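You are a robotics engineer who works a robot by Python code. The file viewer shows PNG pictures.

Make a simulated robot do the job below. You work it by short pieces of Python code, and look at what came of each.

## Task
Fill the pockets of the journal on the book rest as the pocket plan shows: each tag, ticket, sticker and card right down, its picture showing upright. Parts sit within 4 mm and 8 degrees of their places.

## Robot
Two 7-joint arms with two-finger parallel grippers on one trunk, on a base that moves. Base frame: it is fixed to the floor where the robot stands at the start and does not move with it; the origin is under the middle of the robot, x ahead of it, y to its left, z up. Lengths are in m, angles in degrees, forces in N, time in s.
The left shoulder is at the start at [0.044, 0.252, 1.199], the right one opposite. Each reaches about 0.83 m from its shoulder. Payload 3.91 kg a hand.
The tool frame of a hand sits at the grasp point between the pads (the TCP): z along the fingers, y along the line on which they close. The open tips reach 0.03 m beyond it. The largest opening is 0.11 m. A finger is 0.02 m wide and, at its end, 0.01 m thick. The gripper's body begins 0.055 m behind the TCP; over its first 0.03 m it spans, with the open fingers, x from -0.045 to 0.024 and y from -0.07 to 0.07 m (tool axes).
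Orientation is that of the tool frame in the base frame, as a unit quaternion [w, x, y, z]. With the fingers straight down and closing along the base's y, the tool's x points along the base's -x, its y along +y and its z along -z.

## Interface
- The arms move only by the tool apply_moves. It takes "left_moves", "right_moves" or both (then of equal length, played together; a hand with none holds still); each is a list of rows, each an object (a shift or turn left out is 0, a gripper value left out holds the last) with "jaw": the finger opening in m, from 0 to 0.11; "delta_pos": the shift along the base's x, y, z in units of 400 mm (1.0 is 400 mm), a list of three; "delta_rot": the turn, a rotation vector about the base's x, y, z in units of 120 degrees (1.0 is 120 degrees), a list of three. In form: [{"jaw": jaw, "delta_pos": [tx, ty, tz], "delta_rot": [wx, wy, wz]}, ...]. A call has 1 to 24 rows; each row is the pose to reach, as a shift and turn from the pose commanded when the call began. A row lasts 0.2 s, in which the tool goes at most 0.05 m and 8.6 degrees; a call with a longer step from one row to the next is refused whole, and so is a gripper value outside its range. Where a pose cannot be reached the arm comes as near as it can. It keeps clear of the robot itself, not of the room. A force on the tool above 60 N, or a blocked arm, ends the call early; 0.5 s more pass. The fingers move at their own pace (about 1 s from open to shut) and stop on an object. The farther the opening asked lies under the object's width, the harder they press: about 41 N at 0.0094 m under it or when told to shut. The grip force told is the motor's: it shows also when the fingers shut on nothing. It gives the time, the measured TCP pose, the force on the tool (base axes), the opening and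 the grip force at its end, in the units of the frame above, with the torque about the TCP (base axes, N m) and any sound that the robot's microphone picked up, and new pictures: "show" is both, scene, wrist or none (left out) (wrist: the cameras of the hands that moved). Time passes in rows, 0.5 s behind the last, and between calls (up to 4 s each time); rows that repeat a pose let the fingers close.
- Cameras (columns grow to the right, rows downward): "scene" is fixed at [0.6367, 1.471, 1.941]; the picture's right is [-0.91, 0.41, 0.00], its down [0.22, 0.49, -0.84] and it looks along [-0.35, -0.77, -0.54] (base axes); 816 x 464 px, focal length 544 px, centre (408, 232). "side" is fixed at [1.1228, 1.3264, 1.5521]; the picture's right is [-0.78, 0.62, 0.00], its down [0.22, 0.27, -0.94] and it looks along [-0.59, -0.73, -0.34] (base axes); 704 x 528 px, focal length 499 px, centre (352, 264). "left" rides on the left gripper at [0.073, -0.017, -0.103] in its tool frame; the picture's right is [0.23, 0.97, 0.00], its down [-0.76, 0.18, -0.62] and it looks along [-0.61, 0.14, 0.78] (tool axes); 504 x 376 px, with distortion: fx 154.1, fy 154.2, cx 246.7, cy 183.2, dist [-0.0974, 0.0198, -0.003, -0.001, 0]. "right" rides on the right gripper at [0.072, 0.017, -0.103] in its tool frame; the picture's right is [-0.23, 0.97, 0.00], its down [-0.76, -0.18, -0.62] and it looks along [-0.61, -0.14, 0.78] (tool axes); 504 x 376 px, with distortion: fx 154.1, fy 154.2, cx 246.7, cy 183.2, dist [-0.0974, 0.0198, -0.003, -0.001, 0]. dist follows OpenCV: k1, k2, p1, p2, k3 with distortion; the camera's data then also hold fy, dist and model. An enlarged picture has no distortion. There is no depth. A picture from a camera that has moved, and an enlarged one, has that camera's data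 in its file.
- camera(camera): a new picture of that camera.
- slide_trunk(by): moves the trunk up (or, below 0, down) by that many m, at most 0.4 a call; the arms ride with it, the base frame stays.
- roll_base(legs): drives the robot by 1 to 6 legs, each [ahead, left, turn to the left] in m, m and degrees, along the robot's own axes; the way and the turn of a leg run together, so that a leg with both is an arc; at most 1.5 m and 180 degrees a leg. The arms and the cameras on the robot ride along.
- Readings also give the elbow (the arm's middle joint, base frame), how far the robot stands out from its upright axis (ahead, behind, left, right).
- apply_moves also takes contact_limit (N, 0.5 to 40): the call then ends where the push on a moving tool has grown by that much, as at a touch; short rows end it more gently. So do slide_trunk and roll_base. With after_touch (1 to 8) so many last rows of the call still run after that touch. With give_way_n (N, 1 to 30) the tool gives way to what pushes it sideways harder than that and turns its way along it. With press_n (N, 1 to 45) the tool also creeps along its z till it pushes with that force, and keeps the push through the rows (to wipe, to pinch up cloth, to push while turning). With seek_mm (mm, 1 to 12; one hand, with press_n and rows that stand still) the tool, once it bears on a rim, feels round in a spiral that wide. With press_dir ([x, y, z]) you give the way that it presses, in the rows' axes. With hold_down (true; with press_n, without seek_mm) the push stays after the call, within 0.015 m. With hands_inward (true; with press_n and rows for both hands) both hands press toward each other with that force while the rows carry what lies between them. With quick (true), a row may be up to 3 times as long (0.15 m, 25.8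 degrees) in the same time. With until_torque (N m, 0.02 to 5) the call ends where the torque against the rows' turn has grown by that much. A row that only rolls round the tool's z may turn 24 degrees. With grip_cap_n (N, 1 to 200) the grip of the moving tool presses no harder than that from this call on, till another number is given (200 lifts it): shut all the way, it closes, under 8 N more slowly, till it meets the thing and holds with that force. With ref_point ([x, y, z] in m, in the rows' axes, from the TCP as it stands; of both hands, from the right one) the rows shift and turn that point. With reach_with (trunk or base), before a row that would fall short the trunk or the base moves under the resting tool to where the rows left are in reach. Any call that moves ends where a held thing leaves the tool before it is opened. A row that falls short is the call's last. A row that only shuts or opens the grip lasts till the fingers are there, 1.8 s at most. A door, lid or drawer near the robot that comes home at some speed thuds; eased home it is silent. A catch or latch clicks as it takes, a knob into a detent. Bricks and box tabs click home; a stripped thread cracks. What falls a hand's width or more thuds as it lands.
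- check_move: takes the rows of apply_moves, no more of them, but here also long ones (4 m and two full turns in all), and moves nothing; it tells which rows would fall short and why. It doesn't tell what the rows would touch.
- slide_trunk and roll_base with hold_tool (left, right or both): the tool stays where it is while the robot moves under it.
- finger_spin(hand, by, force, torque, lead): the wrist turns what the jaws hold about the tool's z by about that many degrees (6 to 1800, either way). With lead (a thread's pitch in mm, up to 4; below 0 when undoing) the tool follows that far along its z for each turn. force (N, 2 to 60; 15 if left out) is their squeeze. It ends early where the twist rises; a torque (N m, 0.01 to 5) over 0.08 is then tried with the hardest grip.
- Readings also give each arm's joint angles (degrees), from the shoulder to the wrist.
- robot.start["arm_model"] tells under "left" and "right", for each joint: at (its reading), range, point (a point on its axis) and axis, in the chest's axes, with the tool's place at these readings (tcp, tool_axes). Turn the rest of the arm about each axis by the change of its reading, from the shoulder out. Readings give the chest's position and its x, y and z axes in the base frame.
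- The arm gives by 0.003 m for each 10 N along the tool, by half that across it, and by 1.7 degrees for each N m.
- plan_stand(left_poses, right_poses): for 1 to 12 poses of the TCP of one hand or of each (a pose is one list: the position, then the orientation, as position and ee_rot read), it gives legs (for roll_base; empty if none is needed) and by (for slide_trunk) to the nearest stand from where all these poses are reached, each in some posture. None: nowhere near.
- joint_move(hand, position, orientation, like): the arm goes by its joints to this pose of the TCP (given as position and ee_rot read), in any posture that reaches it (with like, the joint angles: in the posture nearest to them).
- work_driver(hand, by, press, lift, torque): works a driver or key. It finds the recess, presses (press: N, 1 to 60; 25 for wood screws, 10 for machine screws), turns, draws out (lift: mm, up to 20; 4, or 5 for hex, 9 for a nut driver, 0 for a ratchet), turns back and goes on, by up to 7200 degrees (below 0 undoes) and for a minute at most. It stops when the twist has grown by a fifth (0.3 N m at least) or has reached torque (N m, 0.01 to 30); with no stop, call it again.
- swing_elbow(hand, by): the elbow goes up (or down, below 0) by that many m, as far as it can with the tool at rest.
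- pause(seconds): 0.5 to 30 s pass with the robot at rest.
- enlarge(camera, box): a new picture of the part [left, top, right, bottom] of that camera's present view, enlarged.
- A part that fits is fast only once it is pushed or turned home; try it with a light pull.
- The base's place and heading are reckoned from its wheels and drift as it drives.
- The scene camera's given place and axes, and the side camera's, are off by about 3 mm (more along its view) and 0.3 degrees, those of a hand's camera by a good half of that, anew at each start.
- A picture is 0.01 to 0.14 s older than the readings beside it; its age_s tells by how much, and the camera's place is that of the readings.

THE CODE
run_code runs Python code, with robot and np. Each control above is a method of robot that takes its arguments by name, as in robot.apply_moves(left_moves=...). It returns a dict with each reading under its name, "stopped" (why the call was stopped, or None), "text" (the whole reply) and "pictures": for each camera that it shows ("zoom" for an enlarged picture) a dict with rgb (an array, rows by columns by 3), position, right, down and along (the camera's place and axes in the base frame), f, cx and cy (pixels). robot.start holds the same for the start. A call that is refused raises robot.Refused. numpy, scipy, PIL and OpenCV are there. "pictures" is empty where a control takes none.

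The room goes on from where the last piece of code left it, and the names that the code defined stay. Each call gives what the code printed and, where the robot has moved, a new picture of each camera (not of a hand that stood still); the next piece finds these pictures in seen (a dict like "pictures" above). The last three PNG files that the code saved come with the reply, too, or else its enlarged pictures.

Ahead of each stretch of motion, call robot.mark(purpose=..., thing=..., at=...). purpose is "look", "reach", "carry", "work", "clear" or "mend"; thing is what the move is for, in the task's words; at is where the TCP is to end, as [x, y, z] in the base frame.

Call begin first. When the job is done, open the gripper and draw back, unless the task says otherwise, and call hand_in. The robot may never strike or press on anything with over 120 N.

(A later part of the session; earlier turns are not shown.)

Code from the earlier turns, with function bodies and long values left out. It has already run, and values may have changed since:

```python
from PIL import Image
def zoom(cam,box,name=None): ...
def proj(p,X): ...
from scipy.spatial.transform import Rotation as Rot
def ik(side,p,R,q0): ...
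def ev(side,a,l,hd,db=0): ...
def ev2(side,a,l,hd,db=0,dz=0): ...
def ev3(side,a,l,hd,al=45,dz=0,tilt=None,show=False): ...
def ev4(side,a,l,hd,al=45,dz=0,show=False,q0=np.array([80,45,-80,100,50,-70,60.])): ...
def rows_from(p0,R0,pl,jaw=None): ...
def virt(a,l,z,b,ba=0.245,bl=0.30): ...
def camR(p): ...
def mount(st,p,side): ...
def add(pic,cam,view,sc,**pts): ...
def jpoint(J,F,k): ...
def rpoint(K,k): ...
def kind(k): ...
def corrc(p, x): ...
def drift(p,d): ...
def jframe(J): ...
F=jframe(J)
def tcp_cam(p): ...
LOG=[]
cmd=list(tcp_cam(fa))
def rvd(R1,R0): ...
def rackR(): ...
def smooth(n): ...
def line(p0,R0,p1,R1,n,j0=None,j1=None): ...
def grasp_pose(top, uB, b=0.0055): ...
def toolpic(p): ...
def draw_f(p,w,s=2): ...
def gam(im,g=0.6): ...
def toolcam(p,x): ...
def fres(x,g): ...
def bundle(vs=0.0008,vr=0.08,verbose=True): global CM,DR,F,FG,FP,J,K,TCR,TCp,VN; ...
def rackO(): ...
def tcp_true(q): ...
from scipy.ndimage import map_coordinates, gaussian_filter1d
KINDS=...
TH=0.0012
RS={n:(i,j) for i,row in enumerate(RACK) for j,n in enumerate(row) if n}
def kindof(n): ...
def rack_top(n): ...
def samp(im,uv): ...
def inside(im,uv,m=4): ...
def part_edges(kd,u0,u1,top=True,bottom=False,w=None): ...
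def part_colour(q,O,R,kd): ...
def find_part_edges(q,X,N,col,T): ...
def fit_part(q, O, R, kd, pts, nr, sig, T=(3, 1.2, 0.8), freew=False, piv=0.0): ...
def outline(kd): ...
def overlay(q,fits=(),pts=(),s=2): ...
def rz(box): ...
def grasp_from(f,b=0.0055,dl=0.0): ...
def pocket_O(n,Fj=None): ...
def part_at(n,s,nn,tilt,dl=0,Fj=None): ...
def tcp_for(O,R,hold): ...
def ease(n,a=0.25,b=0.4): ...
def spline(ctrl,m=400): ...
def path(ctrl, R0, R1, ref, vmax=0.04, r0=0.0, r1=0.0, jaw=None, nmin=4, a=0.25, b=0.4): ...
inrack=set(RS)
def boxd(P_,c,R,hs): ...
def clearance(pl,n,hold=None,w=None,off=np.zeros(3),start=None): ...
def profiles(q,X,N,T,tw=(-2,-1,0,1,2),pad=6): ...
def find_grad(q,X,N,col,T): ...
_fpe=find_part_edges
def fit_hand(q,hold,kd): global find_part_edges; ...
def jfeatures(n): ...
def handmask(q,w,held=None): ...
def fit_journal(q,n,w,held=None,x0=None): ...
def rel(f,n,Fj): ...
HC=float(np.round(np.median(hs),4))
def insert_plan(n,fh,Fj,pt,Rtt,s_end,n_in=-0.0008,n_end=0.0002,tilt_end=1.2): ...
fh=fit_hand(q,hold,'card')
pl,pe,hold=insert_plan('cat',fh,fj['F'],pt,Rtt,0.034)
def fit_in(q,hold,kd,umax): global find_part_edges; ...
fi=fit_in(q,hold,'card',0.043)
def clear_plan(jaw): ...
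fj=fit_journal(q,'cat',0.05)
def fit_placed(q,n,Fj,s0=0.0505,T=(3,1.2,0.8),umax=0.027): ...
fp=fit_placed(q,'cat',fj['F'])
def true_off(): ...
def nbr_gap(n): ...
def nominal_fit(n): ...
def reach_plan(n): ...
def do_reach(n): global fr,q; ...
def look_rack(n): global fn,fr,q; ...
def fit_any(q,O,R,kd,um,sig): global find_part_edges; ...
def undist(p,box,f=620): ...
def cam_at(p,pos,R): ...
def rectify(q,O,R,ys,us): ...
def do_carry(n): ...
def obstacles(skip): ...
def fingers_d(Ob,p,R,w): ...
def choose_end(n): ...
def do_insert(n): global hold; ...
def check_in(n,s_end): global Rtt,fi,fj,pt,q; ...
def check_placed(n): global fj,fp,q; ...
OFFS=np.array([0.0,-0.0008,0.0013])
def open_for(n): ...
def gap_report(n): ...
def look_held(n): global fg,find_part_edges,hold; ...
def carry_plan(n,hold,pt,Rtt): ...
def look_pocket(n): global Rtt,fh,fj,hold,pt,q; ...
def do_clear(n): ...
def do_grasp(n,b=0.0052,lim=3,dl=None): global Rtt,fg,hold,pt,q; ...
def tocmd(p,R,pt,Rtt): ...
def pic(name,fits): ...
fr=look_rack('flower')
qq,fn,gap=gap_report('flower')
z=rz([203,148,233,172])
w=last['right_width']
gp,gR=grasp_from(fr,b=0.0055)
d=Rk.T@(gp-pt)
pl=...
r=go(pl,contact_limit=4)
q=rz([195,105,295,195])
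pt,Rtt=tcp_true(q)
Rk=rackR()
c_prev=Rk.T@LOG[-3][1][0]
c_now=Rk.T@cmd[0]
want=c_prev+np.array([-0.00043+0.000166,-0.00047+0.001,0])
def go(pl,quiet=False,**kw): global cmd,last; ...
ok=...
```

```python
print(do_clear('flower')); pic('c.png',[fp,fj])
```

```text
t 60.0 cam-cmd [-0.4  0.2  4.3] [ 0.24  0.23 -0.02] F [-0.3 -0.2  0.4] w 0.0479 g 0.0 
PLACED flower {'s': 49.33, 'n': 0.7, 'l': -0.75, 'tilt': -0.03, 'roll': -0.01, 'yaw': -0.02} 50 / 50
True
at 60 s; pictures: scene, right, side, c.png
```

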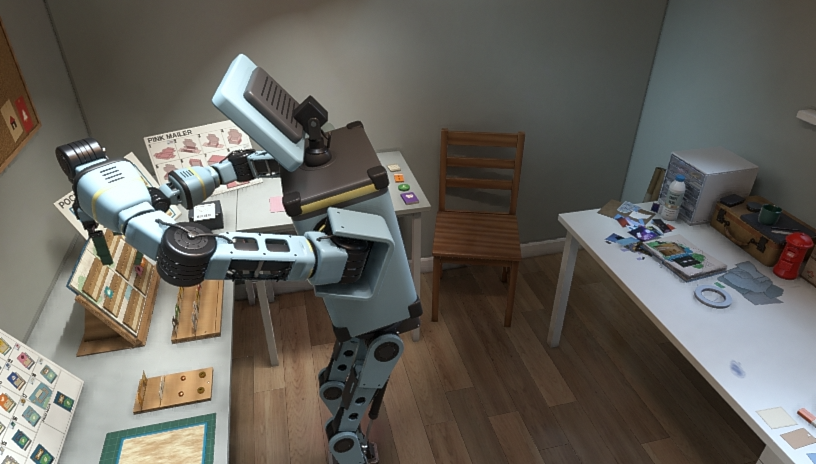

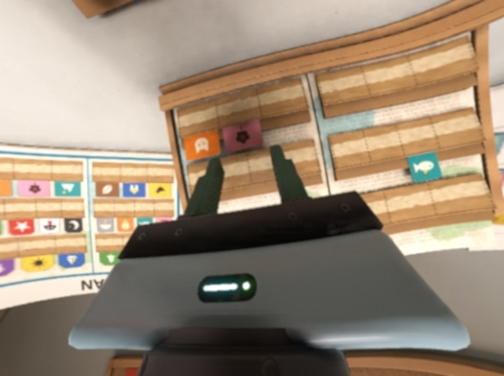

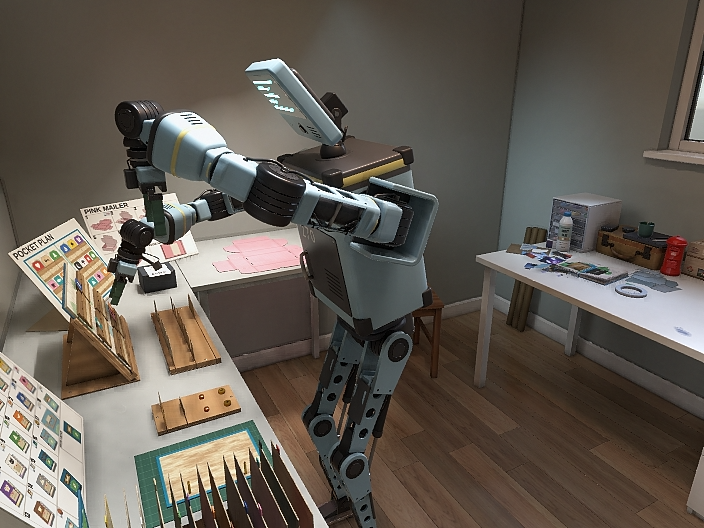

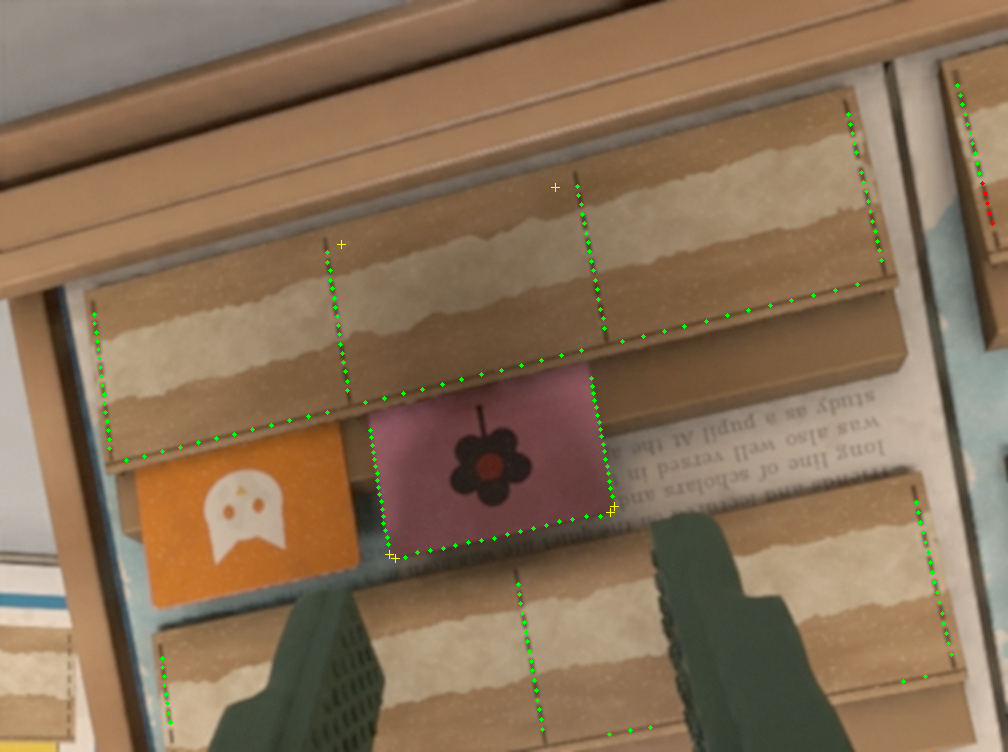

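```python
def edge_score(q,f,pe):
    X=f['O']+pe[0]@f['R'].T; sc=[]
    for pr in profiles(q,X,pe[1]@f['R'].T,0.3):
        if pr is None: sc.append(0); continue
        uv,d,s_,t,c=pr; G=np.linalg.norm(gaussian_filter1d(np.sqrt(c+5),2.5,axis=0,order=1),axis=1)*4; sc.append(min(G[np.abs(t)<0.7].max(),1.0))
    return np.mean(sc)
def fit_hand_ms(q,hold,kd):
    pe=part_edges(kd,-KINDS[kd]['uB']+0.02,HC-0.004,bottom=True); best=None
    for dz,dx in((0,0),(-0.0015,0),(0.0015,0),(0,0.0015),(0,-0.0015),(-0.003,0),(0.003,0)):
        h0=(hold[0]+hold[1]@np.array([dx,0,dz]),hold[1])
        try:
            f=fit_hand(q,h0,kd); pt,Rtt=tcp_true(q); f=fit_hand(q,(Rtt.T@(f['O']-pt),Rtt.T@f['R']),kd)
        except Exception: continue
        f['score']=edge_score(q,f,pe)
        if best is None or f['score']>best['score']+0.005: best=f
    return best
def look_pocket(n):
    global q,fh,fj,pt,Rtt,hold,OFFS
    kd=kindof(n); q=rz([185,70,305,192]); pt,Rtt=tcp_true(q); fh=fit_hand_ms(q,hold,kd)
    h2=(Rtt.T@(fh['O']-pt),Rtt.T@fh['R']); dx=hold[1].T@(h2[0]-hold[0]); dr=hold[1].T@rvd(h2[1],hold[1])
    fj=fit_journal(q,n,KINDS[kd]['w'],fh); r0=rel(fh,n,fj['F']); err=rackR().T@(pt-cmd[0]-fj['x'][:3])
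    bb=-(fh['O']+fh['R']@np.array([TH/2,0,0])-(pt+Rtt@np.array([-FG[0],0,FG[2]])))@fh['R'][:,0]
    print('in hand',np.round(dx*1000,1),np.round(dr,1),fh['n'],'/',fh['N'],'score',round(fh['score'],2),'b',round(bb*1000,1),'| journal',np.round(np.array([F['rd'],F['L'],F['rn']])@fj['x'][:3]*1000,1),fj['n'],'|',r0,'err',np.round(err*1000,1))
    OFFS=0.6*OFFS+0.4*err
    return fh['n']>0.85*fh['N'] and min(fj['n'])>=12 and np.abs(fj['x'][:3]).max()<0.003 and abs(r0['l'])<3 and 2<r0['n']<9 and abs(r0['tilt']-2.5)<4
def tocmd(p,R,pt,Rtt):
    Rk=rackR(); eps=Rk.T@fj['x'][:3]; now=Rk.T@(pt-cmd[0])-eps; off=eps+0.7*now+0.3*OFFS
    return p-Rk@off,R@Rtt.T@cmd[1]
def insert_way(s0,n0,s_end,t_in,t_end,n_in=-0.001,n_end=0.0):
    way=[(s0+0.001,n0*0.7,t_in),(s0+0.0025,n0*0.3,t_in),(0.006,n_in,t_in),(0.0105,n_in,t_in),(0.0155,n_in,t_in)]
    m=max(2,int(np.ceil((s_end-0.002-0.0155)/0.005)))
    for k in range(1,m+1): t=k/m; way.append((0.0155+t*(s_end-0.002-0.0155),n_in+t*(n_end-n_in),t_in+t*(t_end-t_in)))
    return way+[(s_end,n_end,t_end)]
def do_insert(n):
    global hold
    kd=kindof(n); w=KINDS[kd]['w']; hold=(Rtt.T@(fh['O']-pt),Rtt.T@fh['R']); r0=rel(fh,n,fj['F']); Ob=obstacles(n); Ob=Ob[np.linalg.norm(Ob-pocket_O(n),axis=1)<0.11]
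    best=None
    for t_in,t_end in((2.5,1.5),(3.3,2.1),(4.0,2.7),(4.7,3.1)):
        for s_end in np.arange(0.035,0.0255,-0.001):
            way=insert_way(r0['s']/1000,r0['n']/1000,s_end,t_in,t_end); ds=[fingers_d(Ob,*tcp_for(*part_at(n,*x),hold),w-0.001) for x in way]
            ds.append(fingers_d(Ob,*tcp_for(*part_at(n,*way[-1]),hold),w+0.0035)); sc=min(min(ds),0.0033)+0.02*s_end-0.0001*t_in
            if best is None or sc>best[0]: best=(sc,way,s_end,t_in,ds)
    _,way,s_end,t_in,ds=best; print('s_end',round(s_end*1000),'tilt',t_in,'finger clearance',np.round(np.array(ds)*1000,1))
    assert min(ds)>0.0018
    pl=[]
    for x in way:
        p,R=tcp_for(*part_at(n,*x,0,fj['F']),hold); pl.append((*tocmd(p,R,pt,Rtt),None))
    robot.mark(purpose='carry',thing=n+' '+kd,at=[float(v) for v in p])
    r=go(pl,contact_limit=5)
    return check_in(n,s_end) and r['stopped'] is None
OFFS=np.array([0.0,-0.0005,0.0022])
fr=do_reach('house'); qq,fn,gap=gap_report('house'); print(last['right_joint angles']); pic('a.png',[fr])
```

```text
reach rows 10 clear [24 34 57 45 44 36 29 14  8  8]
t 62.2 cam-cmd [-0.3  0.   1.9] [0.06 0.39 0.13] F [0.7 0.7 0.3] w 0.0479 g 0.0 
house fit [ 3.4  -0.65 -0.21] [-0.02  3.12 -0.1 ] 80 / 80 to go [  3.3   -2.39 -17.39] true-cmd [-0.32  0.04  1.92]
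neighbour butterfly 68 / 70 own edge -24.89 neighbour edge -35.25 gap 10.36 finger -23.95 -33.95
[43.6, 82.5, -76.7, 131.9, -0.1, -49.5, 88.4]
at 62 s; pictures: scene, right, side, a.png
```

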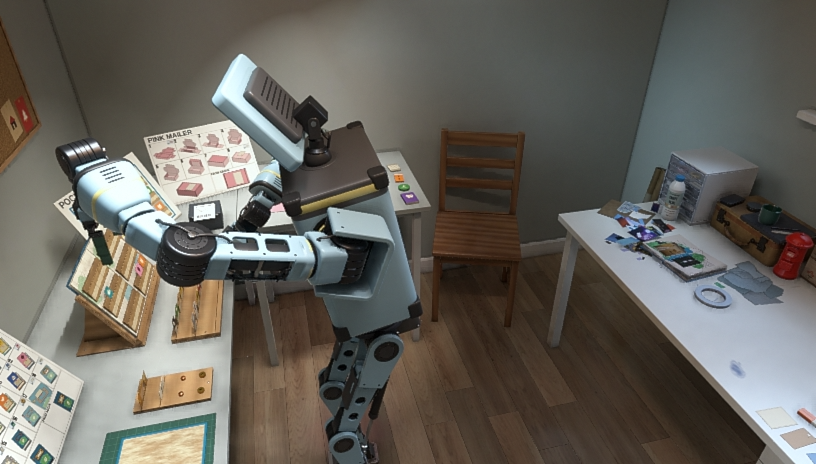

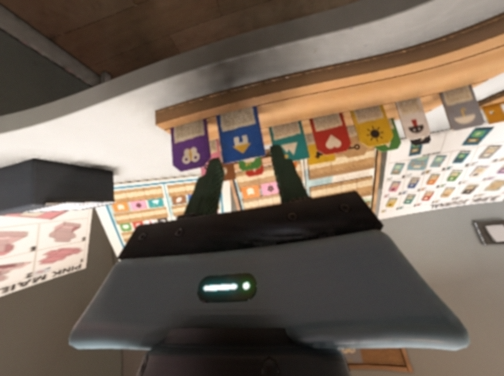

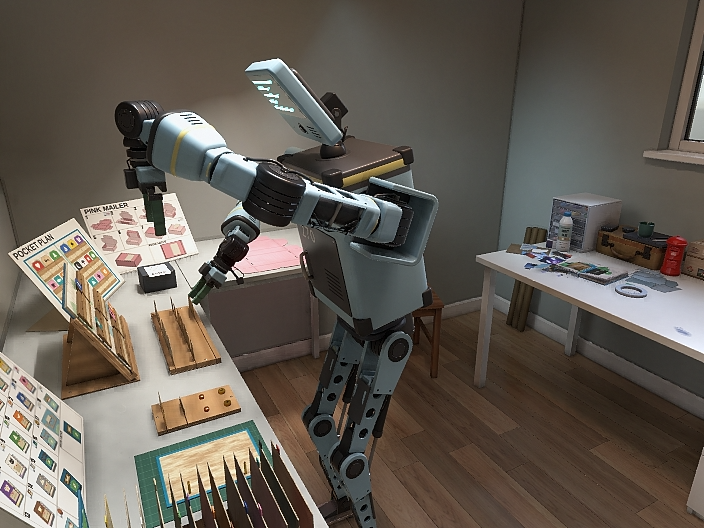

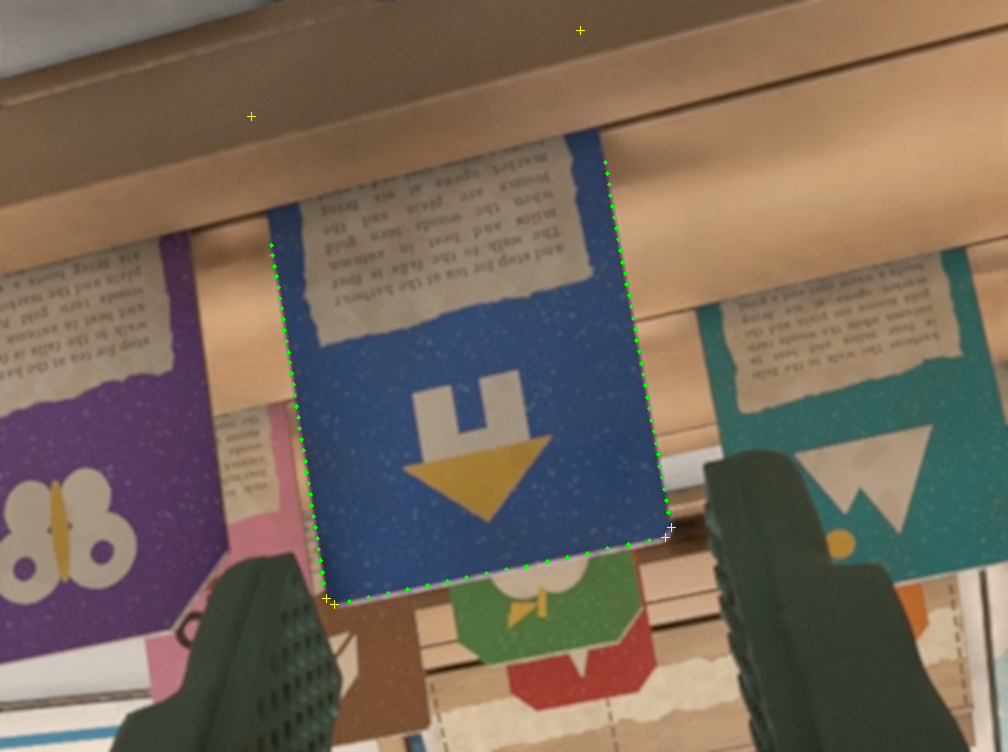

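```python
KINDS['card']['uB']=-0.007; KINDS['ticket']['uB']=-0.0085; KINDS['sticker']['uB']=-0.0103; KINDS['tag']['uB']=-0.0143
def look_held(n):
    global find_part_edges,fg,hold
    kd=kindof(n); Rk=rackR(); r=last
    um=0.05 if RS[n][0]==0 or not any(RS[m][0]<RS[n][0] for m in inrack) else 0.04
    pe=part_edges(kd,-KINDS[kd]['uB']+0.02,um); find_part_edges=find_grad; fg=None
    try:
        for dz in(0,-0.0015,0.0015):
            O0=fr['O']+Rtt[:,1]*((pt-fr['O'])@Rtt[:,1]-0.0002)+np.array([0,0,dz])
            f=fit_part(q,O0,fr['R'],kd,*pe,sig=[0.0015,0.0005,0.0015,0.5,2.0,0.5],T=(1.8,1.0,0.6)); f['score']=edge_score(q,f,pe)
            if fg is None or f['score']>fg['score']+0.01: fg=f
    finally: find_part_edges=_fpe
    hold=(Rtt.T@(fg['O']-pt),Rtt.T@fg['R']); g2,_=grasp_from(fg,b=0.0045); sh=Rk.T@(g2-pt)
    print('held: fit',np.round(Rk.T@(fg['O']-fr['O'])*1000,1),np.round(np.degrees(fg['x'][3:6]),1),fg['n'],'/',fg['N'],'short by',np.round(sh*1000,1))
    return abs(r['right_width']-KINDS[kd]['w']+0.001)<0.001 and r['right_gripper_force']>10 and fg['n']>0.7*fg['N'] and np.abs(sh).max()<0.003
ok=do_grasp('house',b=0.0045,dl=0.001); print(ok); pic('a.png',[fg] if ok else [])
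if ok: ok=do_carry('house'); print(ok); pic('b.png',[fh,fj])
```

```text
STOPPED stopped in row 5 (right hand): the force on the tool changed by as much as was asked; the commanded pose now lies on the row's line, as far along as the tool got
t 63.7 cam-cmd [1.4 0.1 2.1] [0.45 0.37 0.14] F [0.1 1.1 1. ] w 0.0479 g 0.0 
False
at 64 s; pictures: scene, right, side, a.png
```

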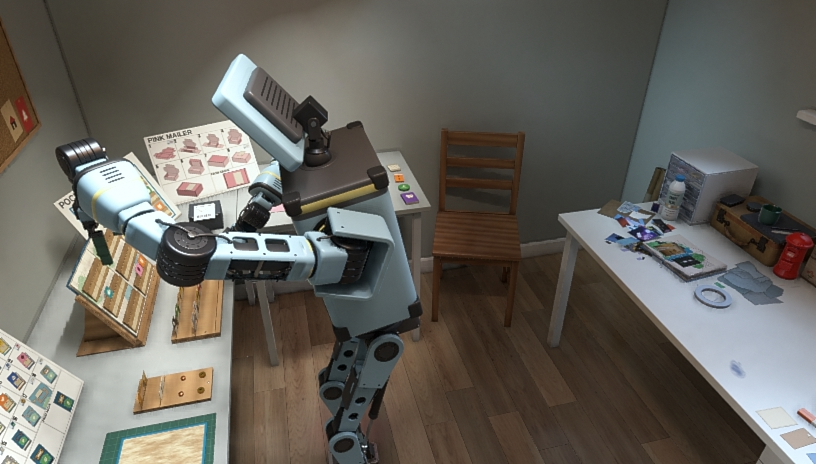

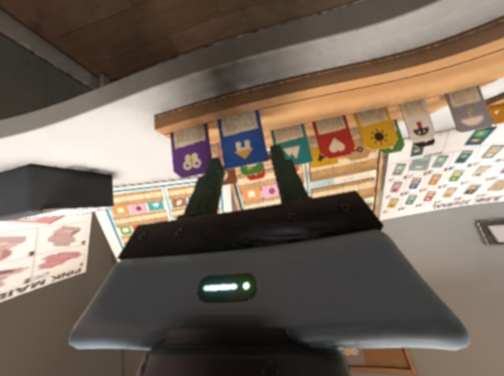

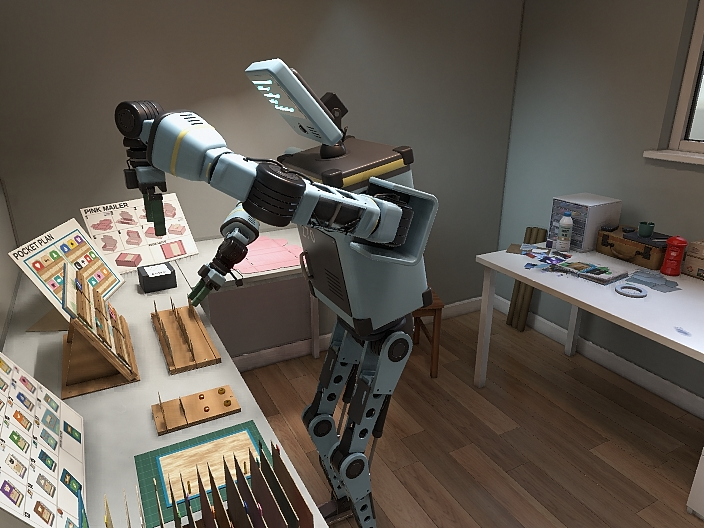

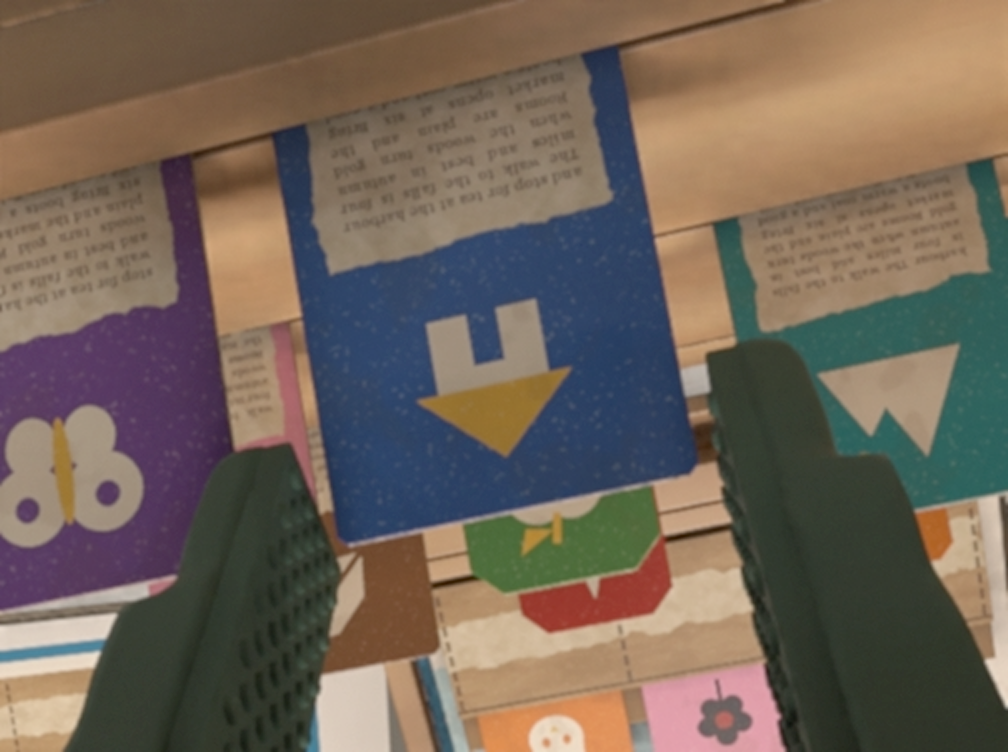

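```python
fr=look_rack('house'); qq,fn,gap=gap_report('house')
print('neighbour fit',np.round(fn['x'][:3]*1000,2),np.round(np.degrees(fn['x'][3:6]),2))
pt,Rtt=tcp_true(q); print('neighbour top in tool',Rtt.T@(fn['O']-pt)*1000,'own',Rtt.T@(fr['O']-pt)*1000)
Image.fromarray(overlay(qq,[fn],[],2)).save('a.png'); zoom('side',[176,278,206,308],'b.png');
```

```text
house fit [ 4.27 -0.1  -0.82] [ 0.02  3.14 -0.14] 80 / 80 to go [ 0.14 -0.47 -9.18] true-cmd [1.42 0.05 2.12]
neighbour butterfly 68 / 70 own edge -22.97 neighbour edge -33.61 gap 10.64 finger -23.95 -33.95
neighbour fit [-2.93  0.46  0.19] [-0.06  1.03 -0.15]
neighbour top in tool [ -2.2868 -56.2108  24.7865] own [-4.0963 -0.5714 27.191 ]
at 64 s; pictures: a.png, b.png
```

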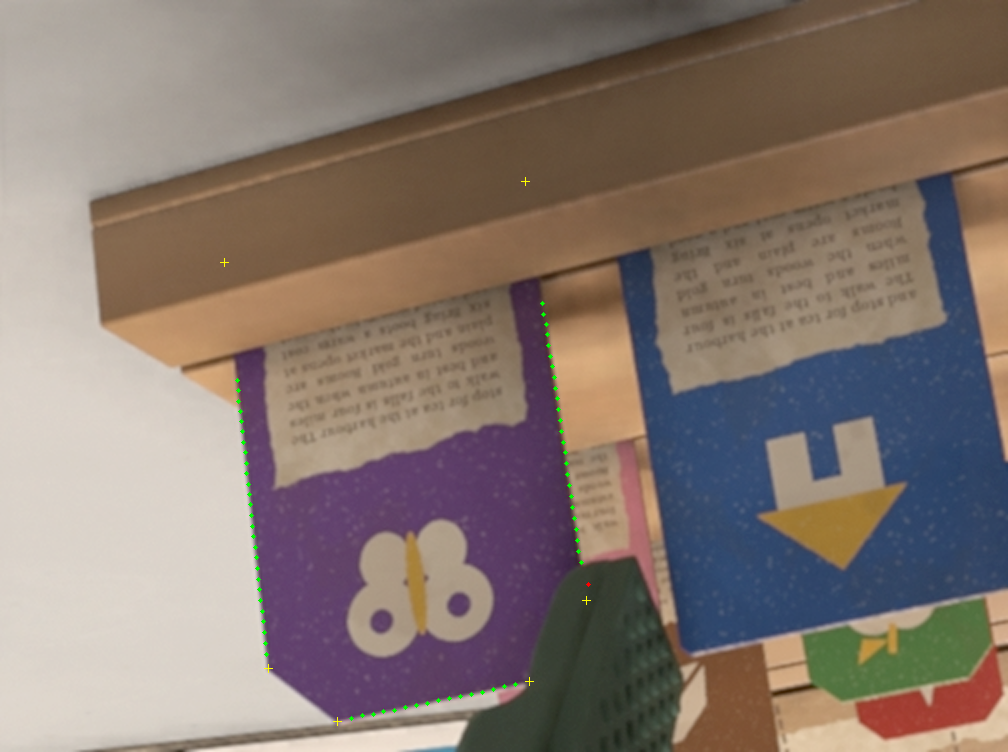

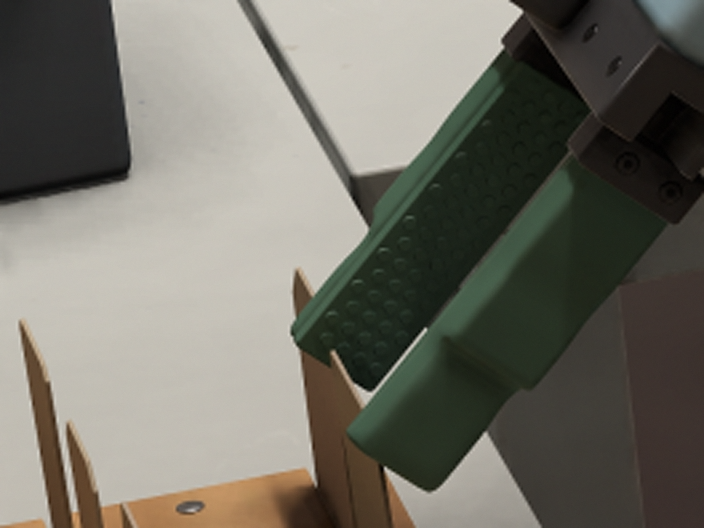

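```python
pt,Rtt=tcp_true(q); gp,gR=grasp_from(fr,b=0.0045); Rk=rackR(); d=Rk.T@(gp-pt); print(d*1000)
pl=[(cmd[0]+Rk@np.array([d[0]*t,l,z]),cmd[1],0.0485) for t,l,z in[(0.3,0.0012,0),(0.7,0.0022,-0.0008),(1,0.0022,-0.0045),(1,0.002,d[2])]]
pl.append((pl[-1][0],cmd[1],0.040))
robot.mark(purpose='mend',thing='house card',at=[float(v) for v in gp])
r=go(pl,contact_limit=4)
q=rz([195,105,295,195]); pt,Rtt=tcp_true(q)
ok=r['stopped'] is None and look_held('house'); print(ok); pic('a.png',[fg] if ok else [])
if ok: ok=do_carry('house'); print(ok); pic('b.png',[fh,fj])
```

```text
[-0.8646 -0.4659 -9.1801]
t 65.4 cam-cmd [ 1.9 -0.9  2.2] [0.54 0.41 0.35] F [-0.2  0.3  1.1] w 0.0441 g 15.9 
held: fit [0.7 1.5 0.4] [0.2 0.5 0. ] 48 / 48 short by [0.1 0.  0.4]
True
carry rows 16 fingers [ 3  3  7 23 52 74 76 77 78 85 63 41 23 12  8  8] part [12 12 13 15 26 27 29 31 32 45 54 34 18  7  3  3]
t 68.8 cam-cmd [-1.4 -0.2  5.9] [0.43 0.18 0.04] F [ 0.3  0.1 -0.2] w 0.0441 g 16.3 
in hand [-0.1 -0.  -0. ] [ 0.5 -1.1  0. ] 82 / 82 score 0.99 b 4.4 | journal [-0.  -0.6  0.3] [89, 43] | {'s': -1.57, 'n': 5.79, 'l': 1.21, 'tilt': 3.83, 'roll': 0.25, 'yaw': -0.06} err [-1.1  0.4  5.7]
True
at 69 s; pictures: scene, right, side, a.png, b.png
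```

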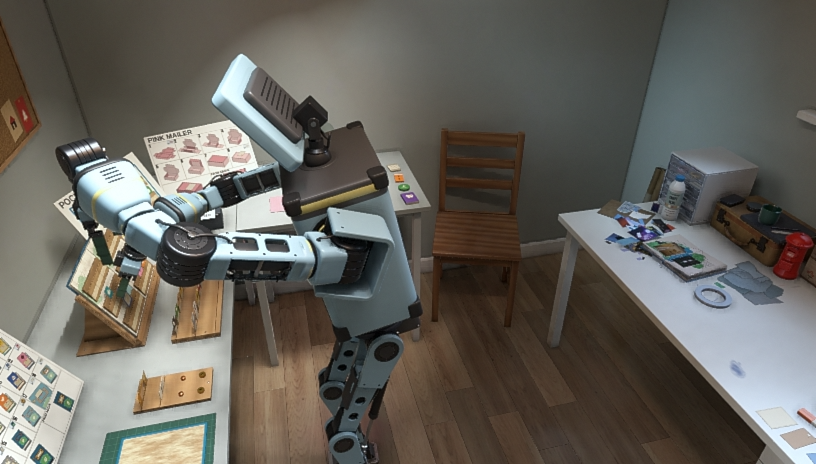

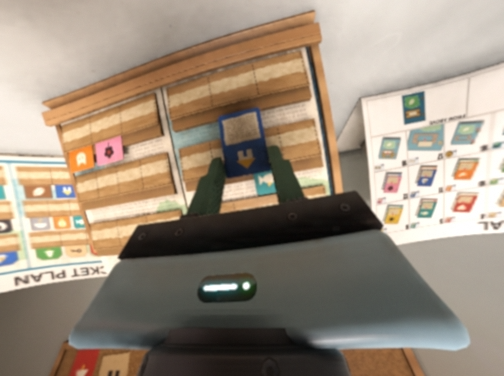

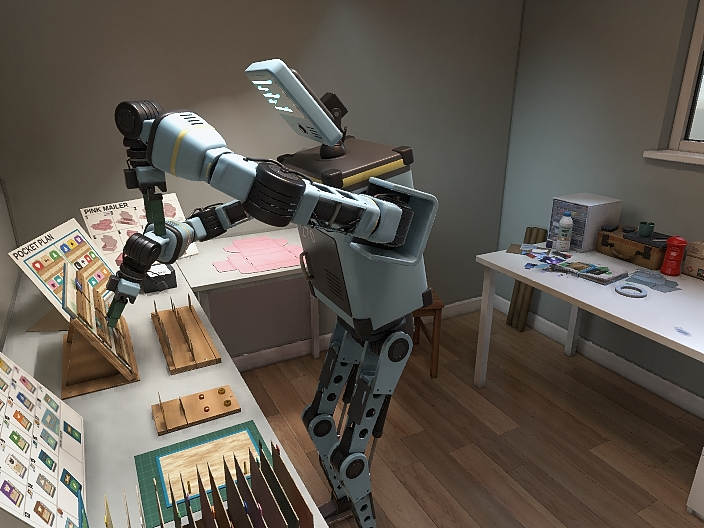

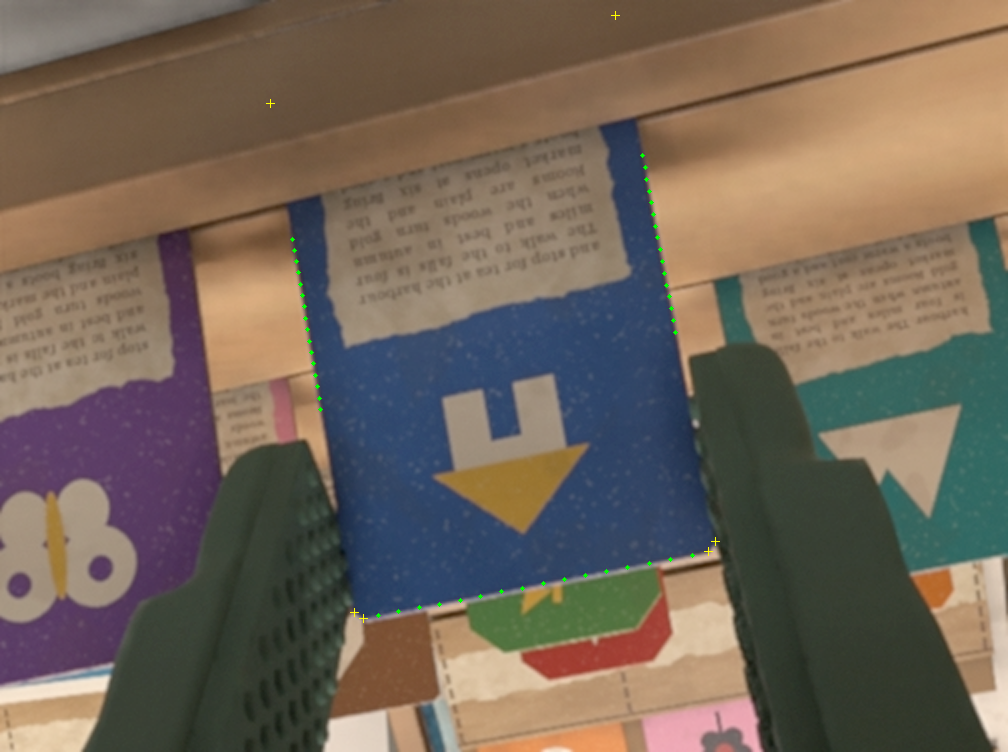

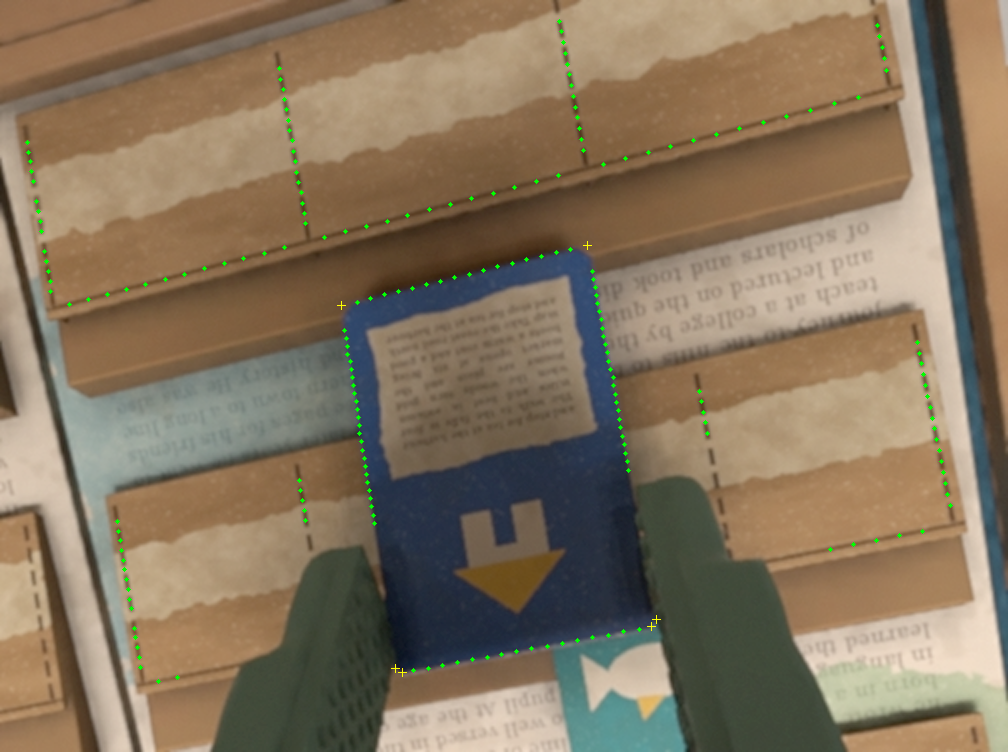

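```python
def finish(n):
    ok=do_insert(n); print('inserted',ok,'err',np.round(rackR().T@(pt-cmd[0]-fj['x'][:3])*1000,1)); pic('b.png',[fi,fj])
    if ok: ok=do_clear(n); print('placed',ok); pic('c.png',[fp,fj])
    return ok
finish('house')
```

```text
s_end 35 tilt 2.5 finger clearance [8.6 6.3 3.5 3.8 3.6 3.7 3.5 3.8 3.5 3.6 3.6]
t 71.3 cam-cmd [ 0.3 -1.   3.7] [ 0.23  0.38 -0.07] F [ 0.4 -0.   0.4] w 0.0441 g 16.5 
in pocket [-1.1   0.08  0.39] [ 0.08  1.92 -0.16] 40 / 40 {'s': 34.9, 'n': 2.28, 'l': -0.45, 'tilt': -0.65, 'roll': -0.08, 'yaw': -0.35} front colour [0.49 0.33 0.18] true-cmd [ 0.3  -1.    3.67]
inserted False err [ 0.1 -0.1  4.6]
at 71 s; pictures: scene, right, side, b.png
```

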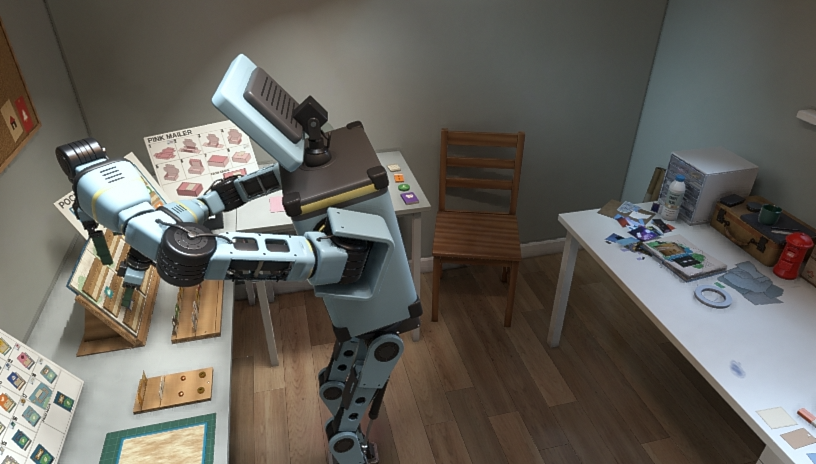

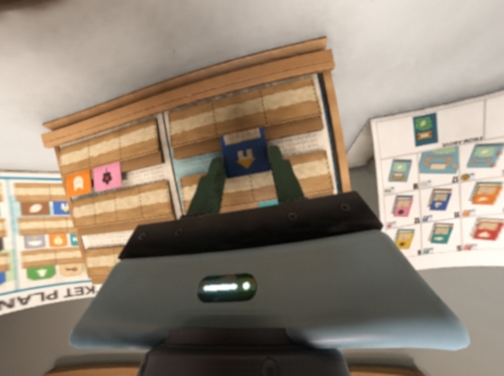

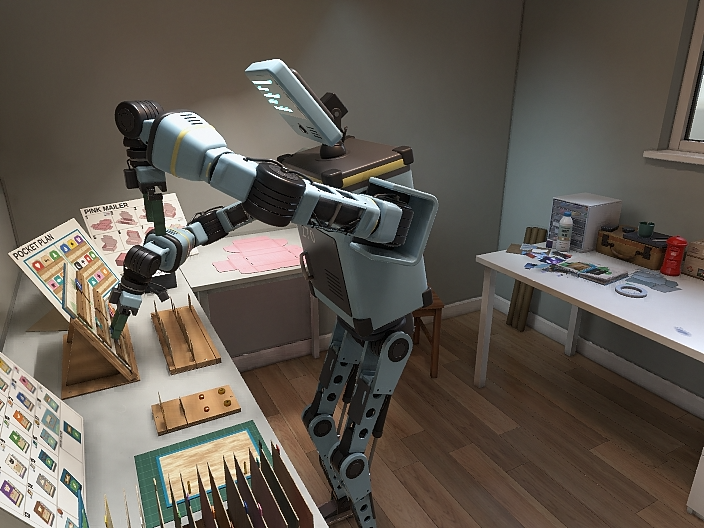

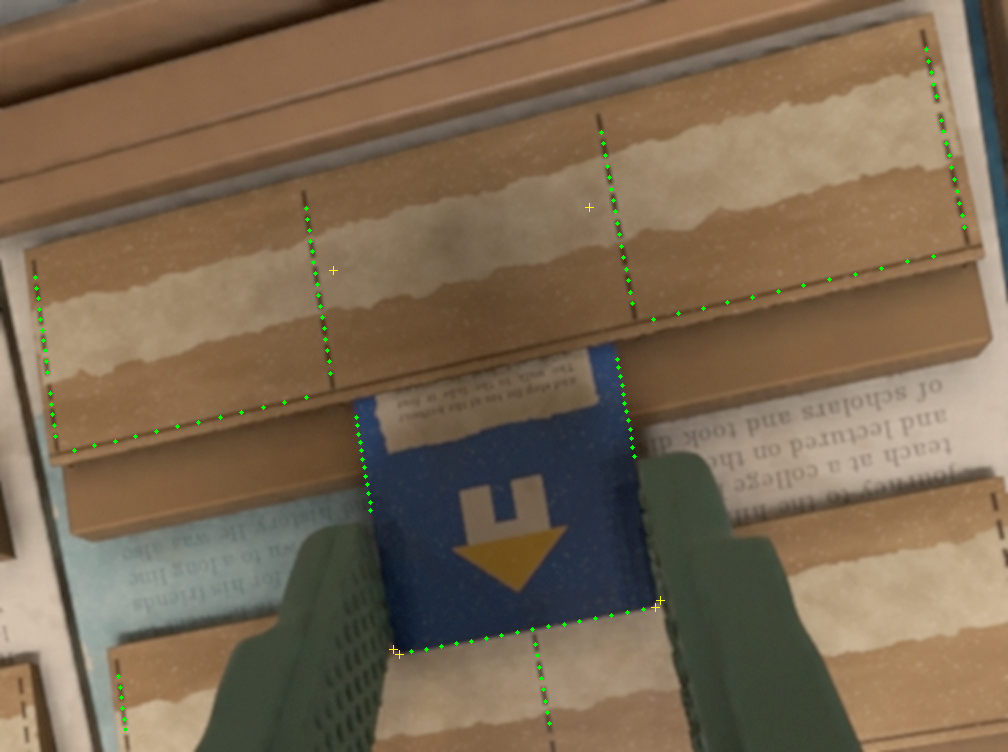

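```python
def check_in(n,s_end):
    global q,fi,fj,pt,Rtt
    kd=kindof(n); q=rz([185,75,305,195]); pt,Rtt=tcp_true(q); um=HC-s_end+0.010
    fi=fit_in(q,hold,kd,um); fj=fit_journal(q,n,KINDS[kd]['w'],fi); r0=rel(fi,n,fj['F'])
    s_=np.arange(0.0145,0.0225,0.001); g=np.array([pocket_O(n,fj['F'])+y*F['L']+a*F['rd']+J['sn']*F['rn'] for a in s_ for y in np.linspace(-0.012,0.012,13)])
    c=np.median(samp(q['rgb'].astype(float),proj(q,g)),0); c=c/c.sum()
    print('in pocket',fi['n'],'/',fi['N'],r0,'front colour',np.round(c,2))
    return abs(r0['s']-s_end*1000)<3.5 and abs(r0['l'])<2.2 and np.abs(c-np.array([0.478,0.33,0.192])).max()<0.035
OFFS=np.array([0.0,-0.0003,0.004])
def grasp_cmd(n,b,dl):
    pt,Rtt=tcp_true(q); Rk=rackR(); gp,gR=grasp_from(fr,b=b,dl=dl)
    now=Rk.T@(pt-cmd[0]); wgt=np.array([0.8,1.0,0.85]); off=wgt*now+(1-wgt)*OFFS
    cR1=gR@Rtt.T@cmd[1]; cR1=Rot.from_rotvec(0.5*Rot.from_matrix(cR1@cmd[1].T).as_rotvec()).as_matrix()@cmd[1]
    return gp-Rk@off,cR1,gp
def do_grasp(n,b=0.0045,lim=4,dl=0.0002):
    global q,hold,fg,pt,Rtt
    jaw,dl0=open_for(n); kd=kindof(n); assert not dl0
    c1,cR1,gp=grasp_cmd(n,b,dl); d=c1-cmd[0]; Z=np.array([0,0,1.]); dh=d-d[2]*Z
    m=max(4,int(np.ceil(abs(d[2])/0.0048))+1); zs=np.linspace(0.12,1,m)
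    pl=[(cmd[0]+dh*min(1,0.7+0.3*k)+z*d[2]*Z,cR1,jaw) for k,z in enumerate(zs)]+[(c1,cR1,KINDS[kd]['w']-0.005)]
    robot.mark(purpose='reach',thing=n+' '+kd,at=[float(v) for v in gp])
    r=go(pl,contact_limit=lim)
    q=rz([195,105,295,195]); pt,Rtt=tcp_true(q)
    return r['stopped'] is None and look_held(n)
def fr_ok(): return fr['n']>0.8*fr['N'] and np.abs(fr['x'][:3]).max()<0.0045
ok=do_clear('house'); print(ok); pic('c.png',[fp,fj])
if ok: fr=do_reach('butterfly'); print(fr_ok(),last['right_joint angles']); pic('a.png',[fr])
```

```text
t 73.0 cam-cmd [ 1.1 -1.6  4. ] [ 0.22  0.32 -0.13] F [-0.1  0.2 -0.7] w 0.0482 g 0.1 
PLACED house {'s': 49.76, 'n': -0.16, 'l': 0.58, 'tilt': 0.02, 'roll': 0.1, 'yaw': 0.05} 50 / 50
True
reach rows 13 clear [25 29 46 58 45 43 39 36 42 53 55 53 53]
t 75.9 cam-cmd [-0.1  0.5  2.3] [0.46 0.47 0.17] F [ 0.7  0.5 -0.2] w 0.052 g 0.1 
butterfly fit [-0.97  0.66 -0.83] [0.14 0.04 0.06] 70 / 70 to go [ -0.84  -0.07 -22.9 ] true-cmd [-0.12  0.47  2.26]
True [38.7, 89.5, -72.5, 126.4, -1.0, -36.9, 90.8]
at 76 s; pictures: scene, right, side, c.png, a.png
```

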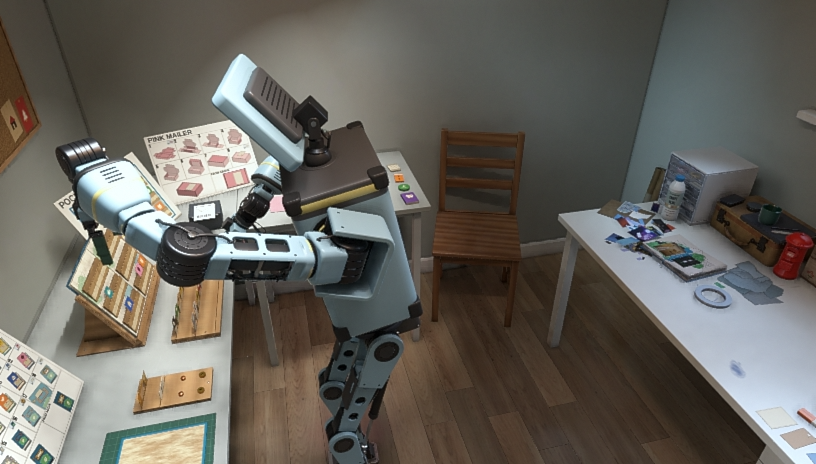

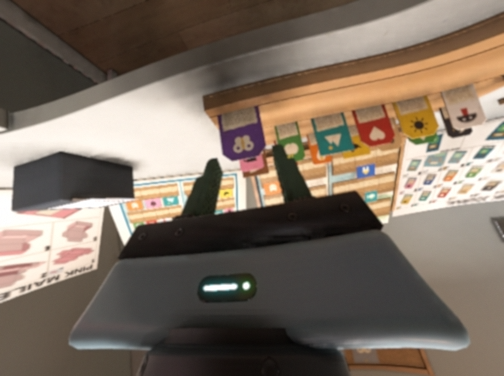

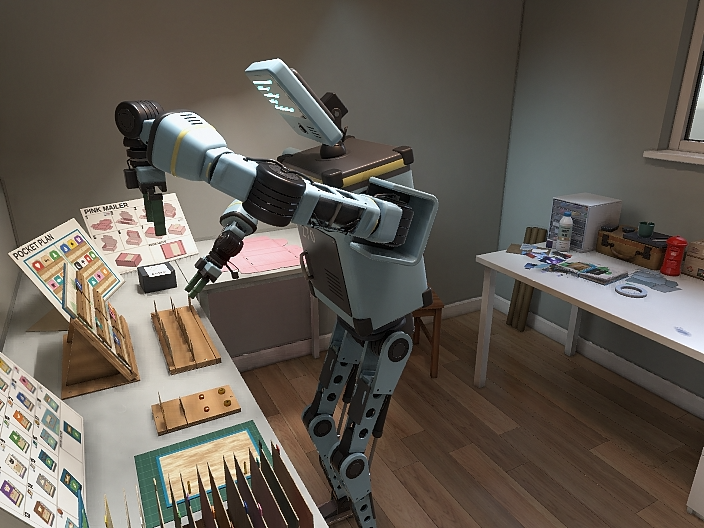

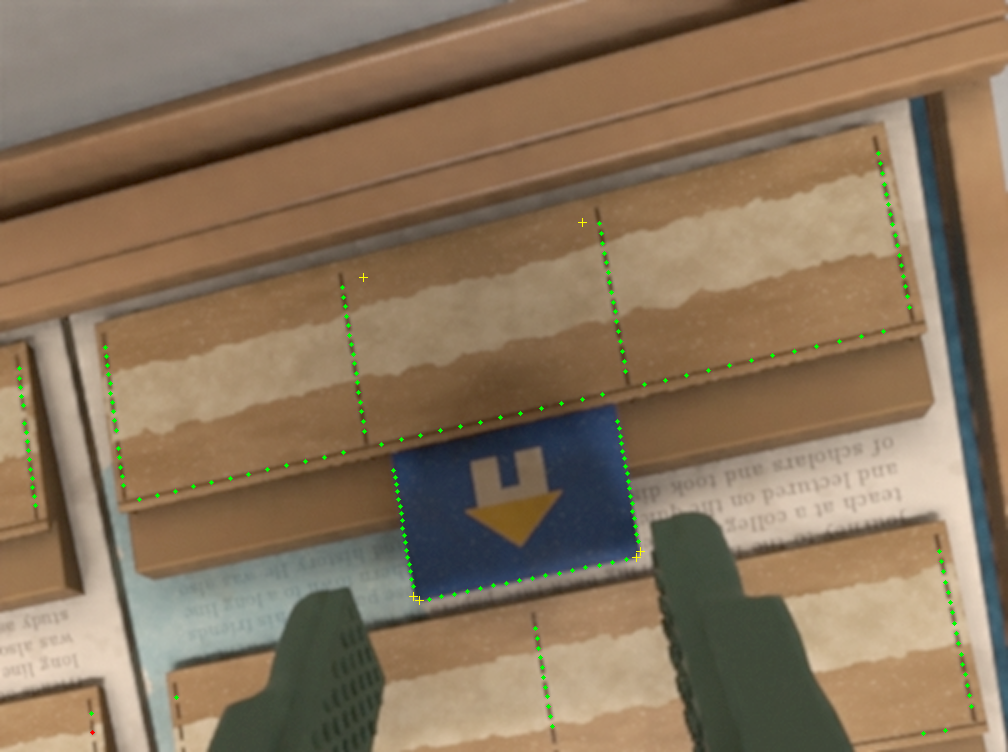

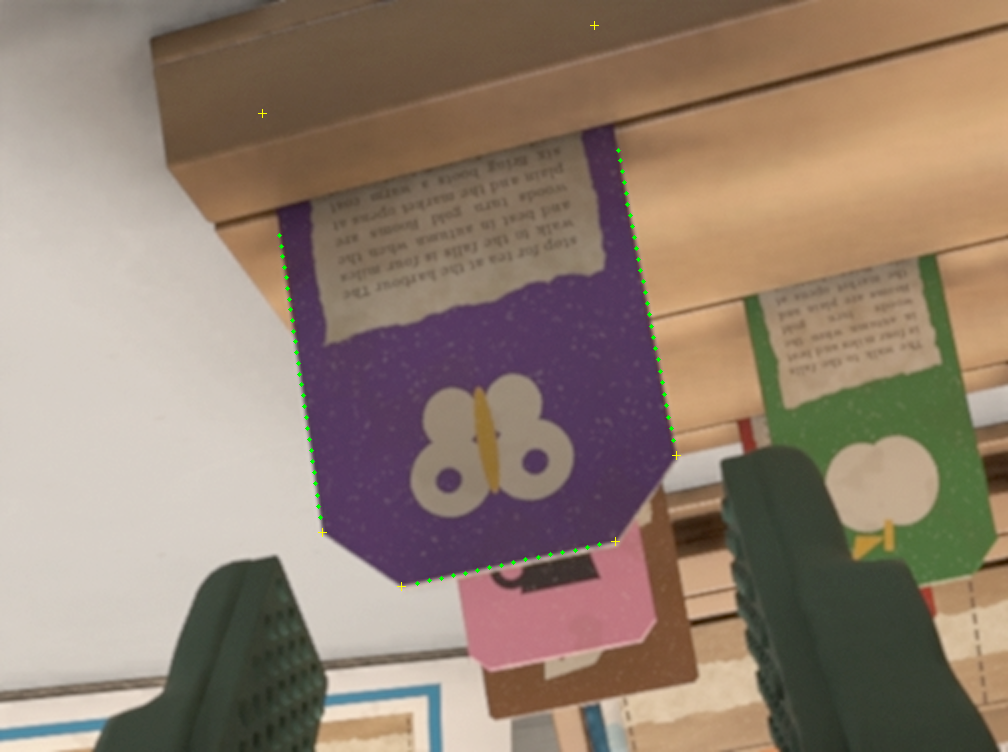

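```python
def take(n,b=0.0045):
    assert fr_ok()
    ok=do_grasp(n,b=b); print('gripped',ok)
    if not ok: pic('a.png',[]); return False
    ok=do_carry(n); print('carried',ok); pic('a.png',[fh,fj])
    return ok and finish(n)
print(take('butterfly',b=0.005))
```

```text
t 78.0 cam-cmd [ 0.6 -0.6  2.1] [0.3  0.02 0.26] F [-0.1 -0.7  0.3] w 0.0437 g 16.5 
held: fit [ 0.4 -0.9  0.1] [-0.  -0.2  0. ] 38 / 38 short by [-0.7 -0.1  0.5]
gripped True
carry rows 18 fingers [52 52 52 54 64 73 83 99 99 99 90 73 59 42 31 24 22 21] part [55 55 55 53 43 37 43 99 99 99 91 67 45 27 15  7  4  4]
t 82.0 cam-cmd [ 0.7 -1.1  4.3] [ 0.07  0.23 -0.02] F [-0.3 -0.7  0.4] w 0.0437 g 16.3 
in hand [-0.1  0.   0.2] [ 0.  -0.1 -0.4] 72 / 72 score 0.98 b 5.4 | journal [-0.3 -0.6  0.6] [43, 24] | {'s': 1.14, 'n': 4.13, 'l': -0.53, 'tilt': 2.37, 'roll': -0.25, 'yaw': -0.54} err [ 1.2 -0.5  3.9]
carried True
s_end 35 tilt 2.5 finger clearance [21.3 19.1 15.9 12.8  9.5  8.1  7.6  6.9  6.5  6.1  6.1]
t 84.4 cam-cmd [ 0.9 -1.7  4.9] [ 0.39  0.33 -0.01] F [0.6 0.2 0.2] w 0.0437 g 16.9 
in pocket 32 / 32 {'s': 33.6, 'n': 1.69, 'l': 0.91, 'tilt': 0.86, 'roll': 0.43, 'yaw': -0.07} front colour [0.46 0.33 0.21]
inserted True err [ 1.3 -0.1  5.2]
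t 85.8 cam-cmd [-0.1 -1.5  3.6] [ 0.31  0.39 -0.07] F [-0.7  0.5  0.2] w 0.0483 g 0.0 
PLACED butterfly {'s': 49.41, 'n': 0.33, 'l': 1.25, 'tilt': -0.04, 'roll': 0.02, 'yaw': -0.02} 40 / 40
placed True
True
at 86 s; pictures: scene, right, side, a.png, b.png, c.png
```

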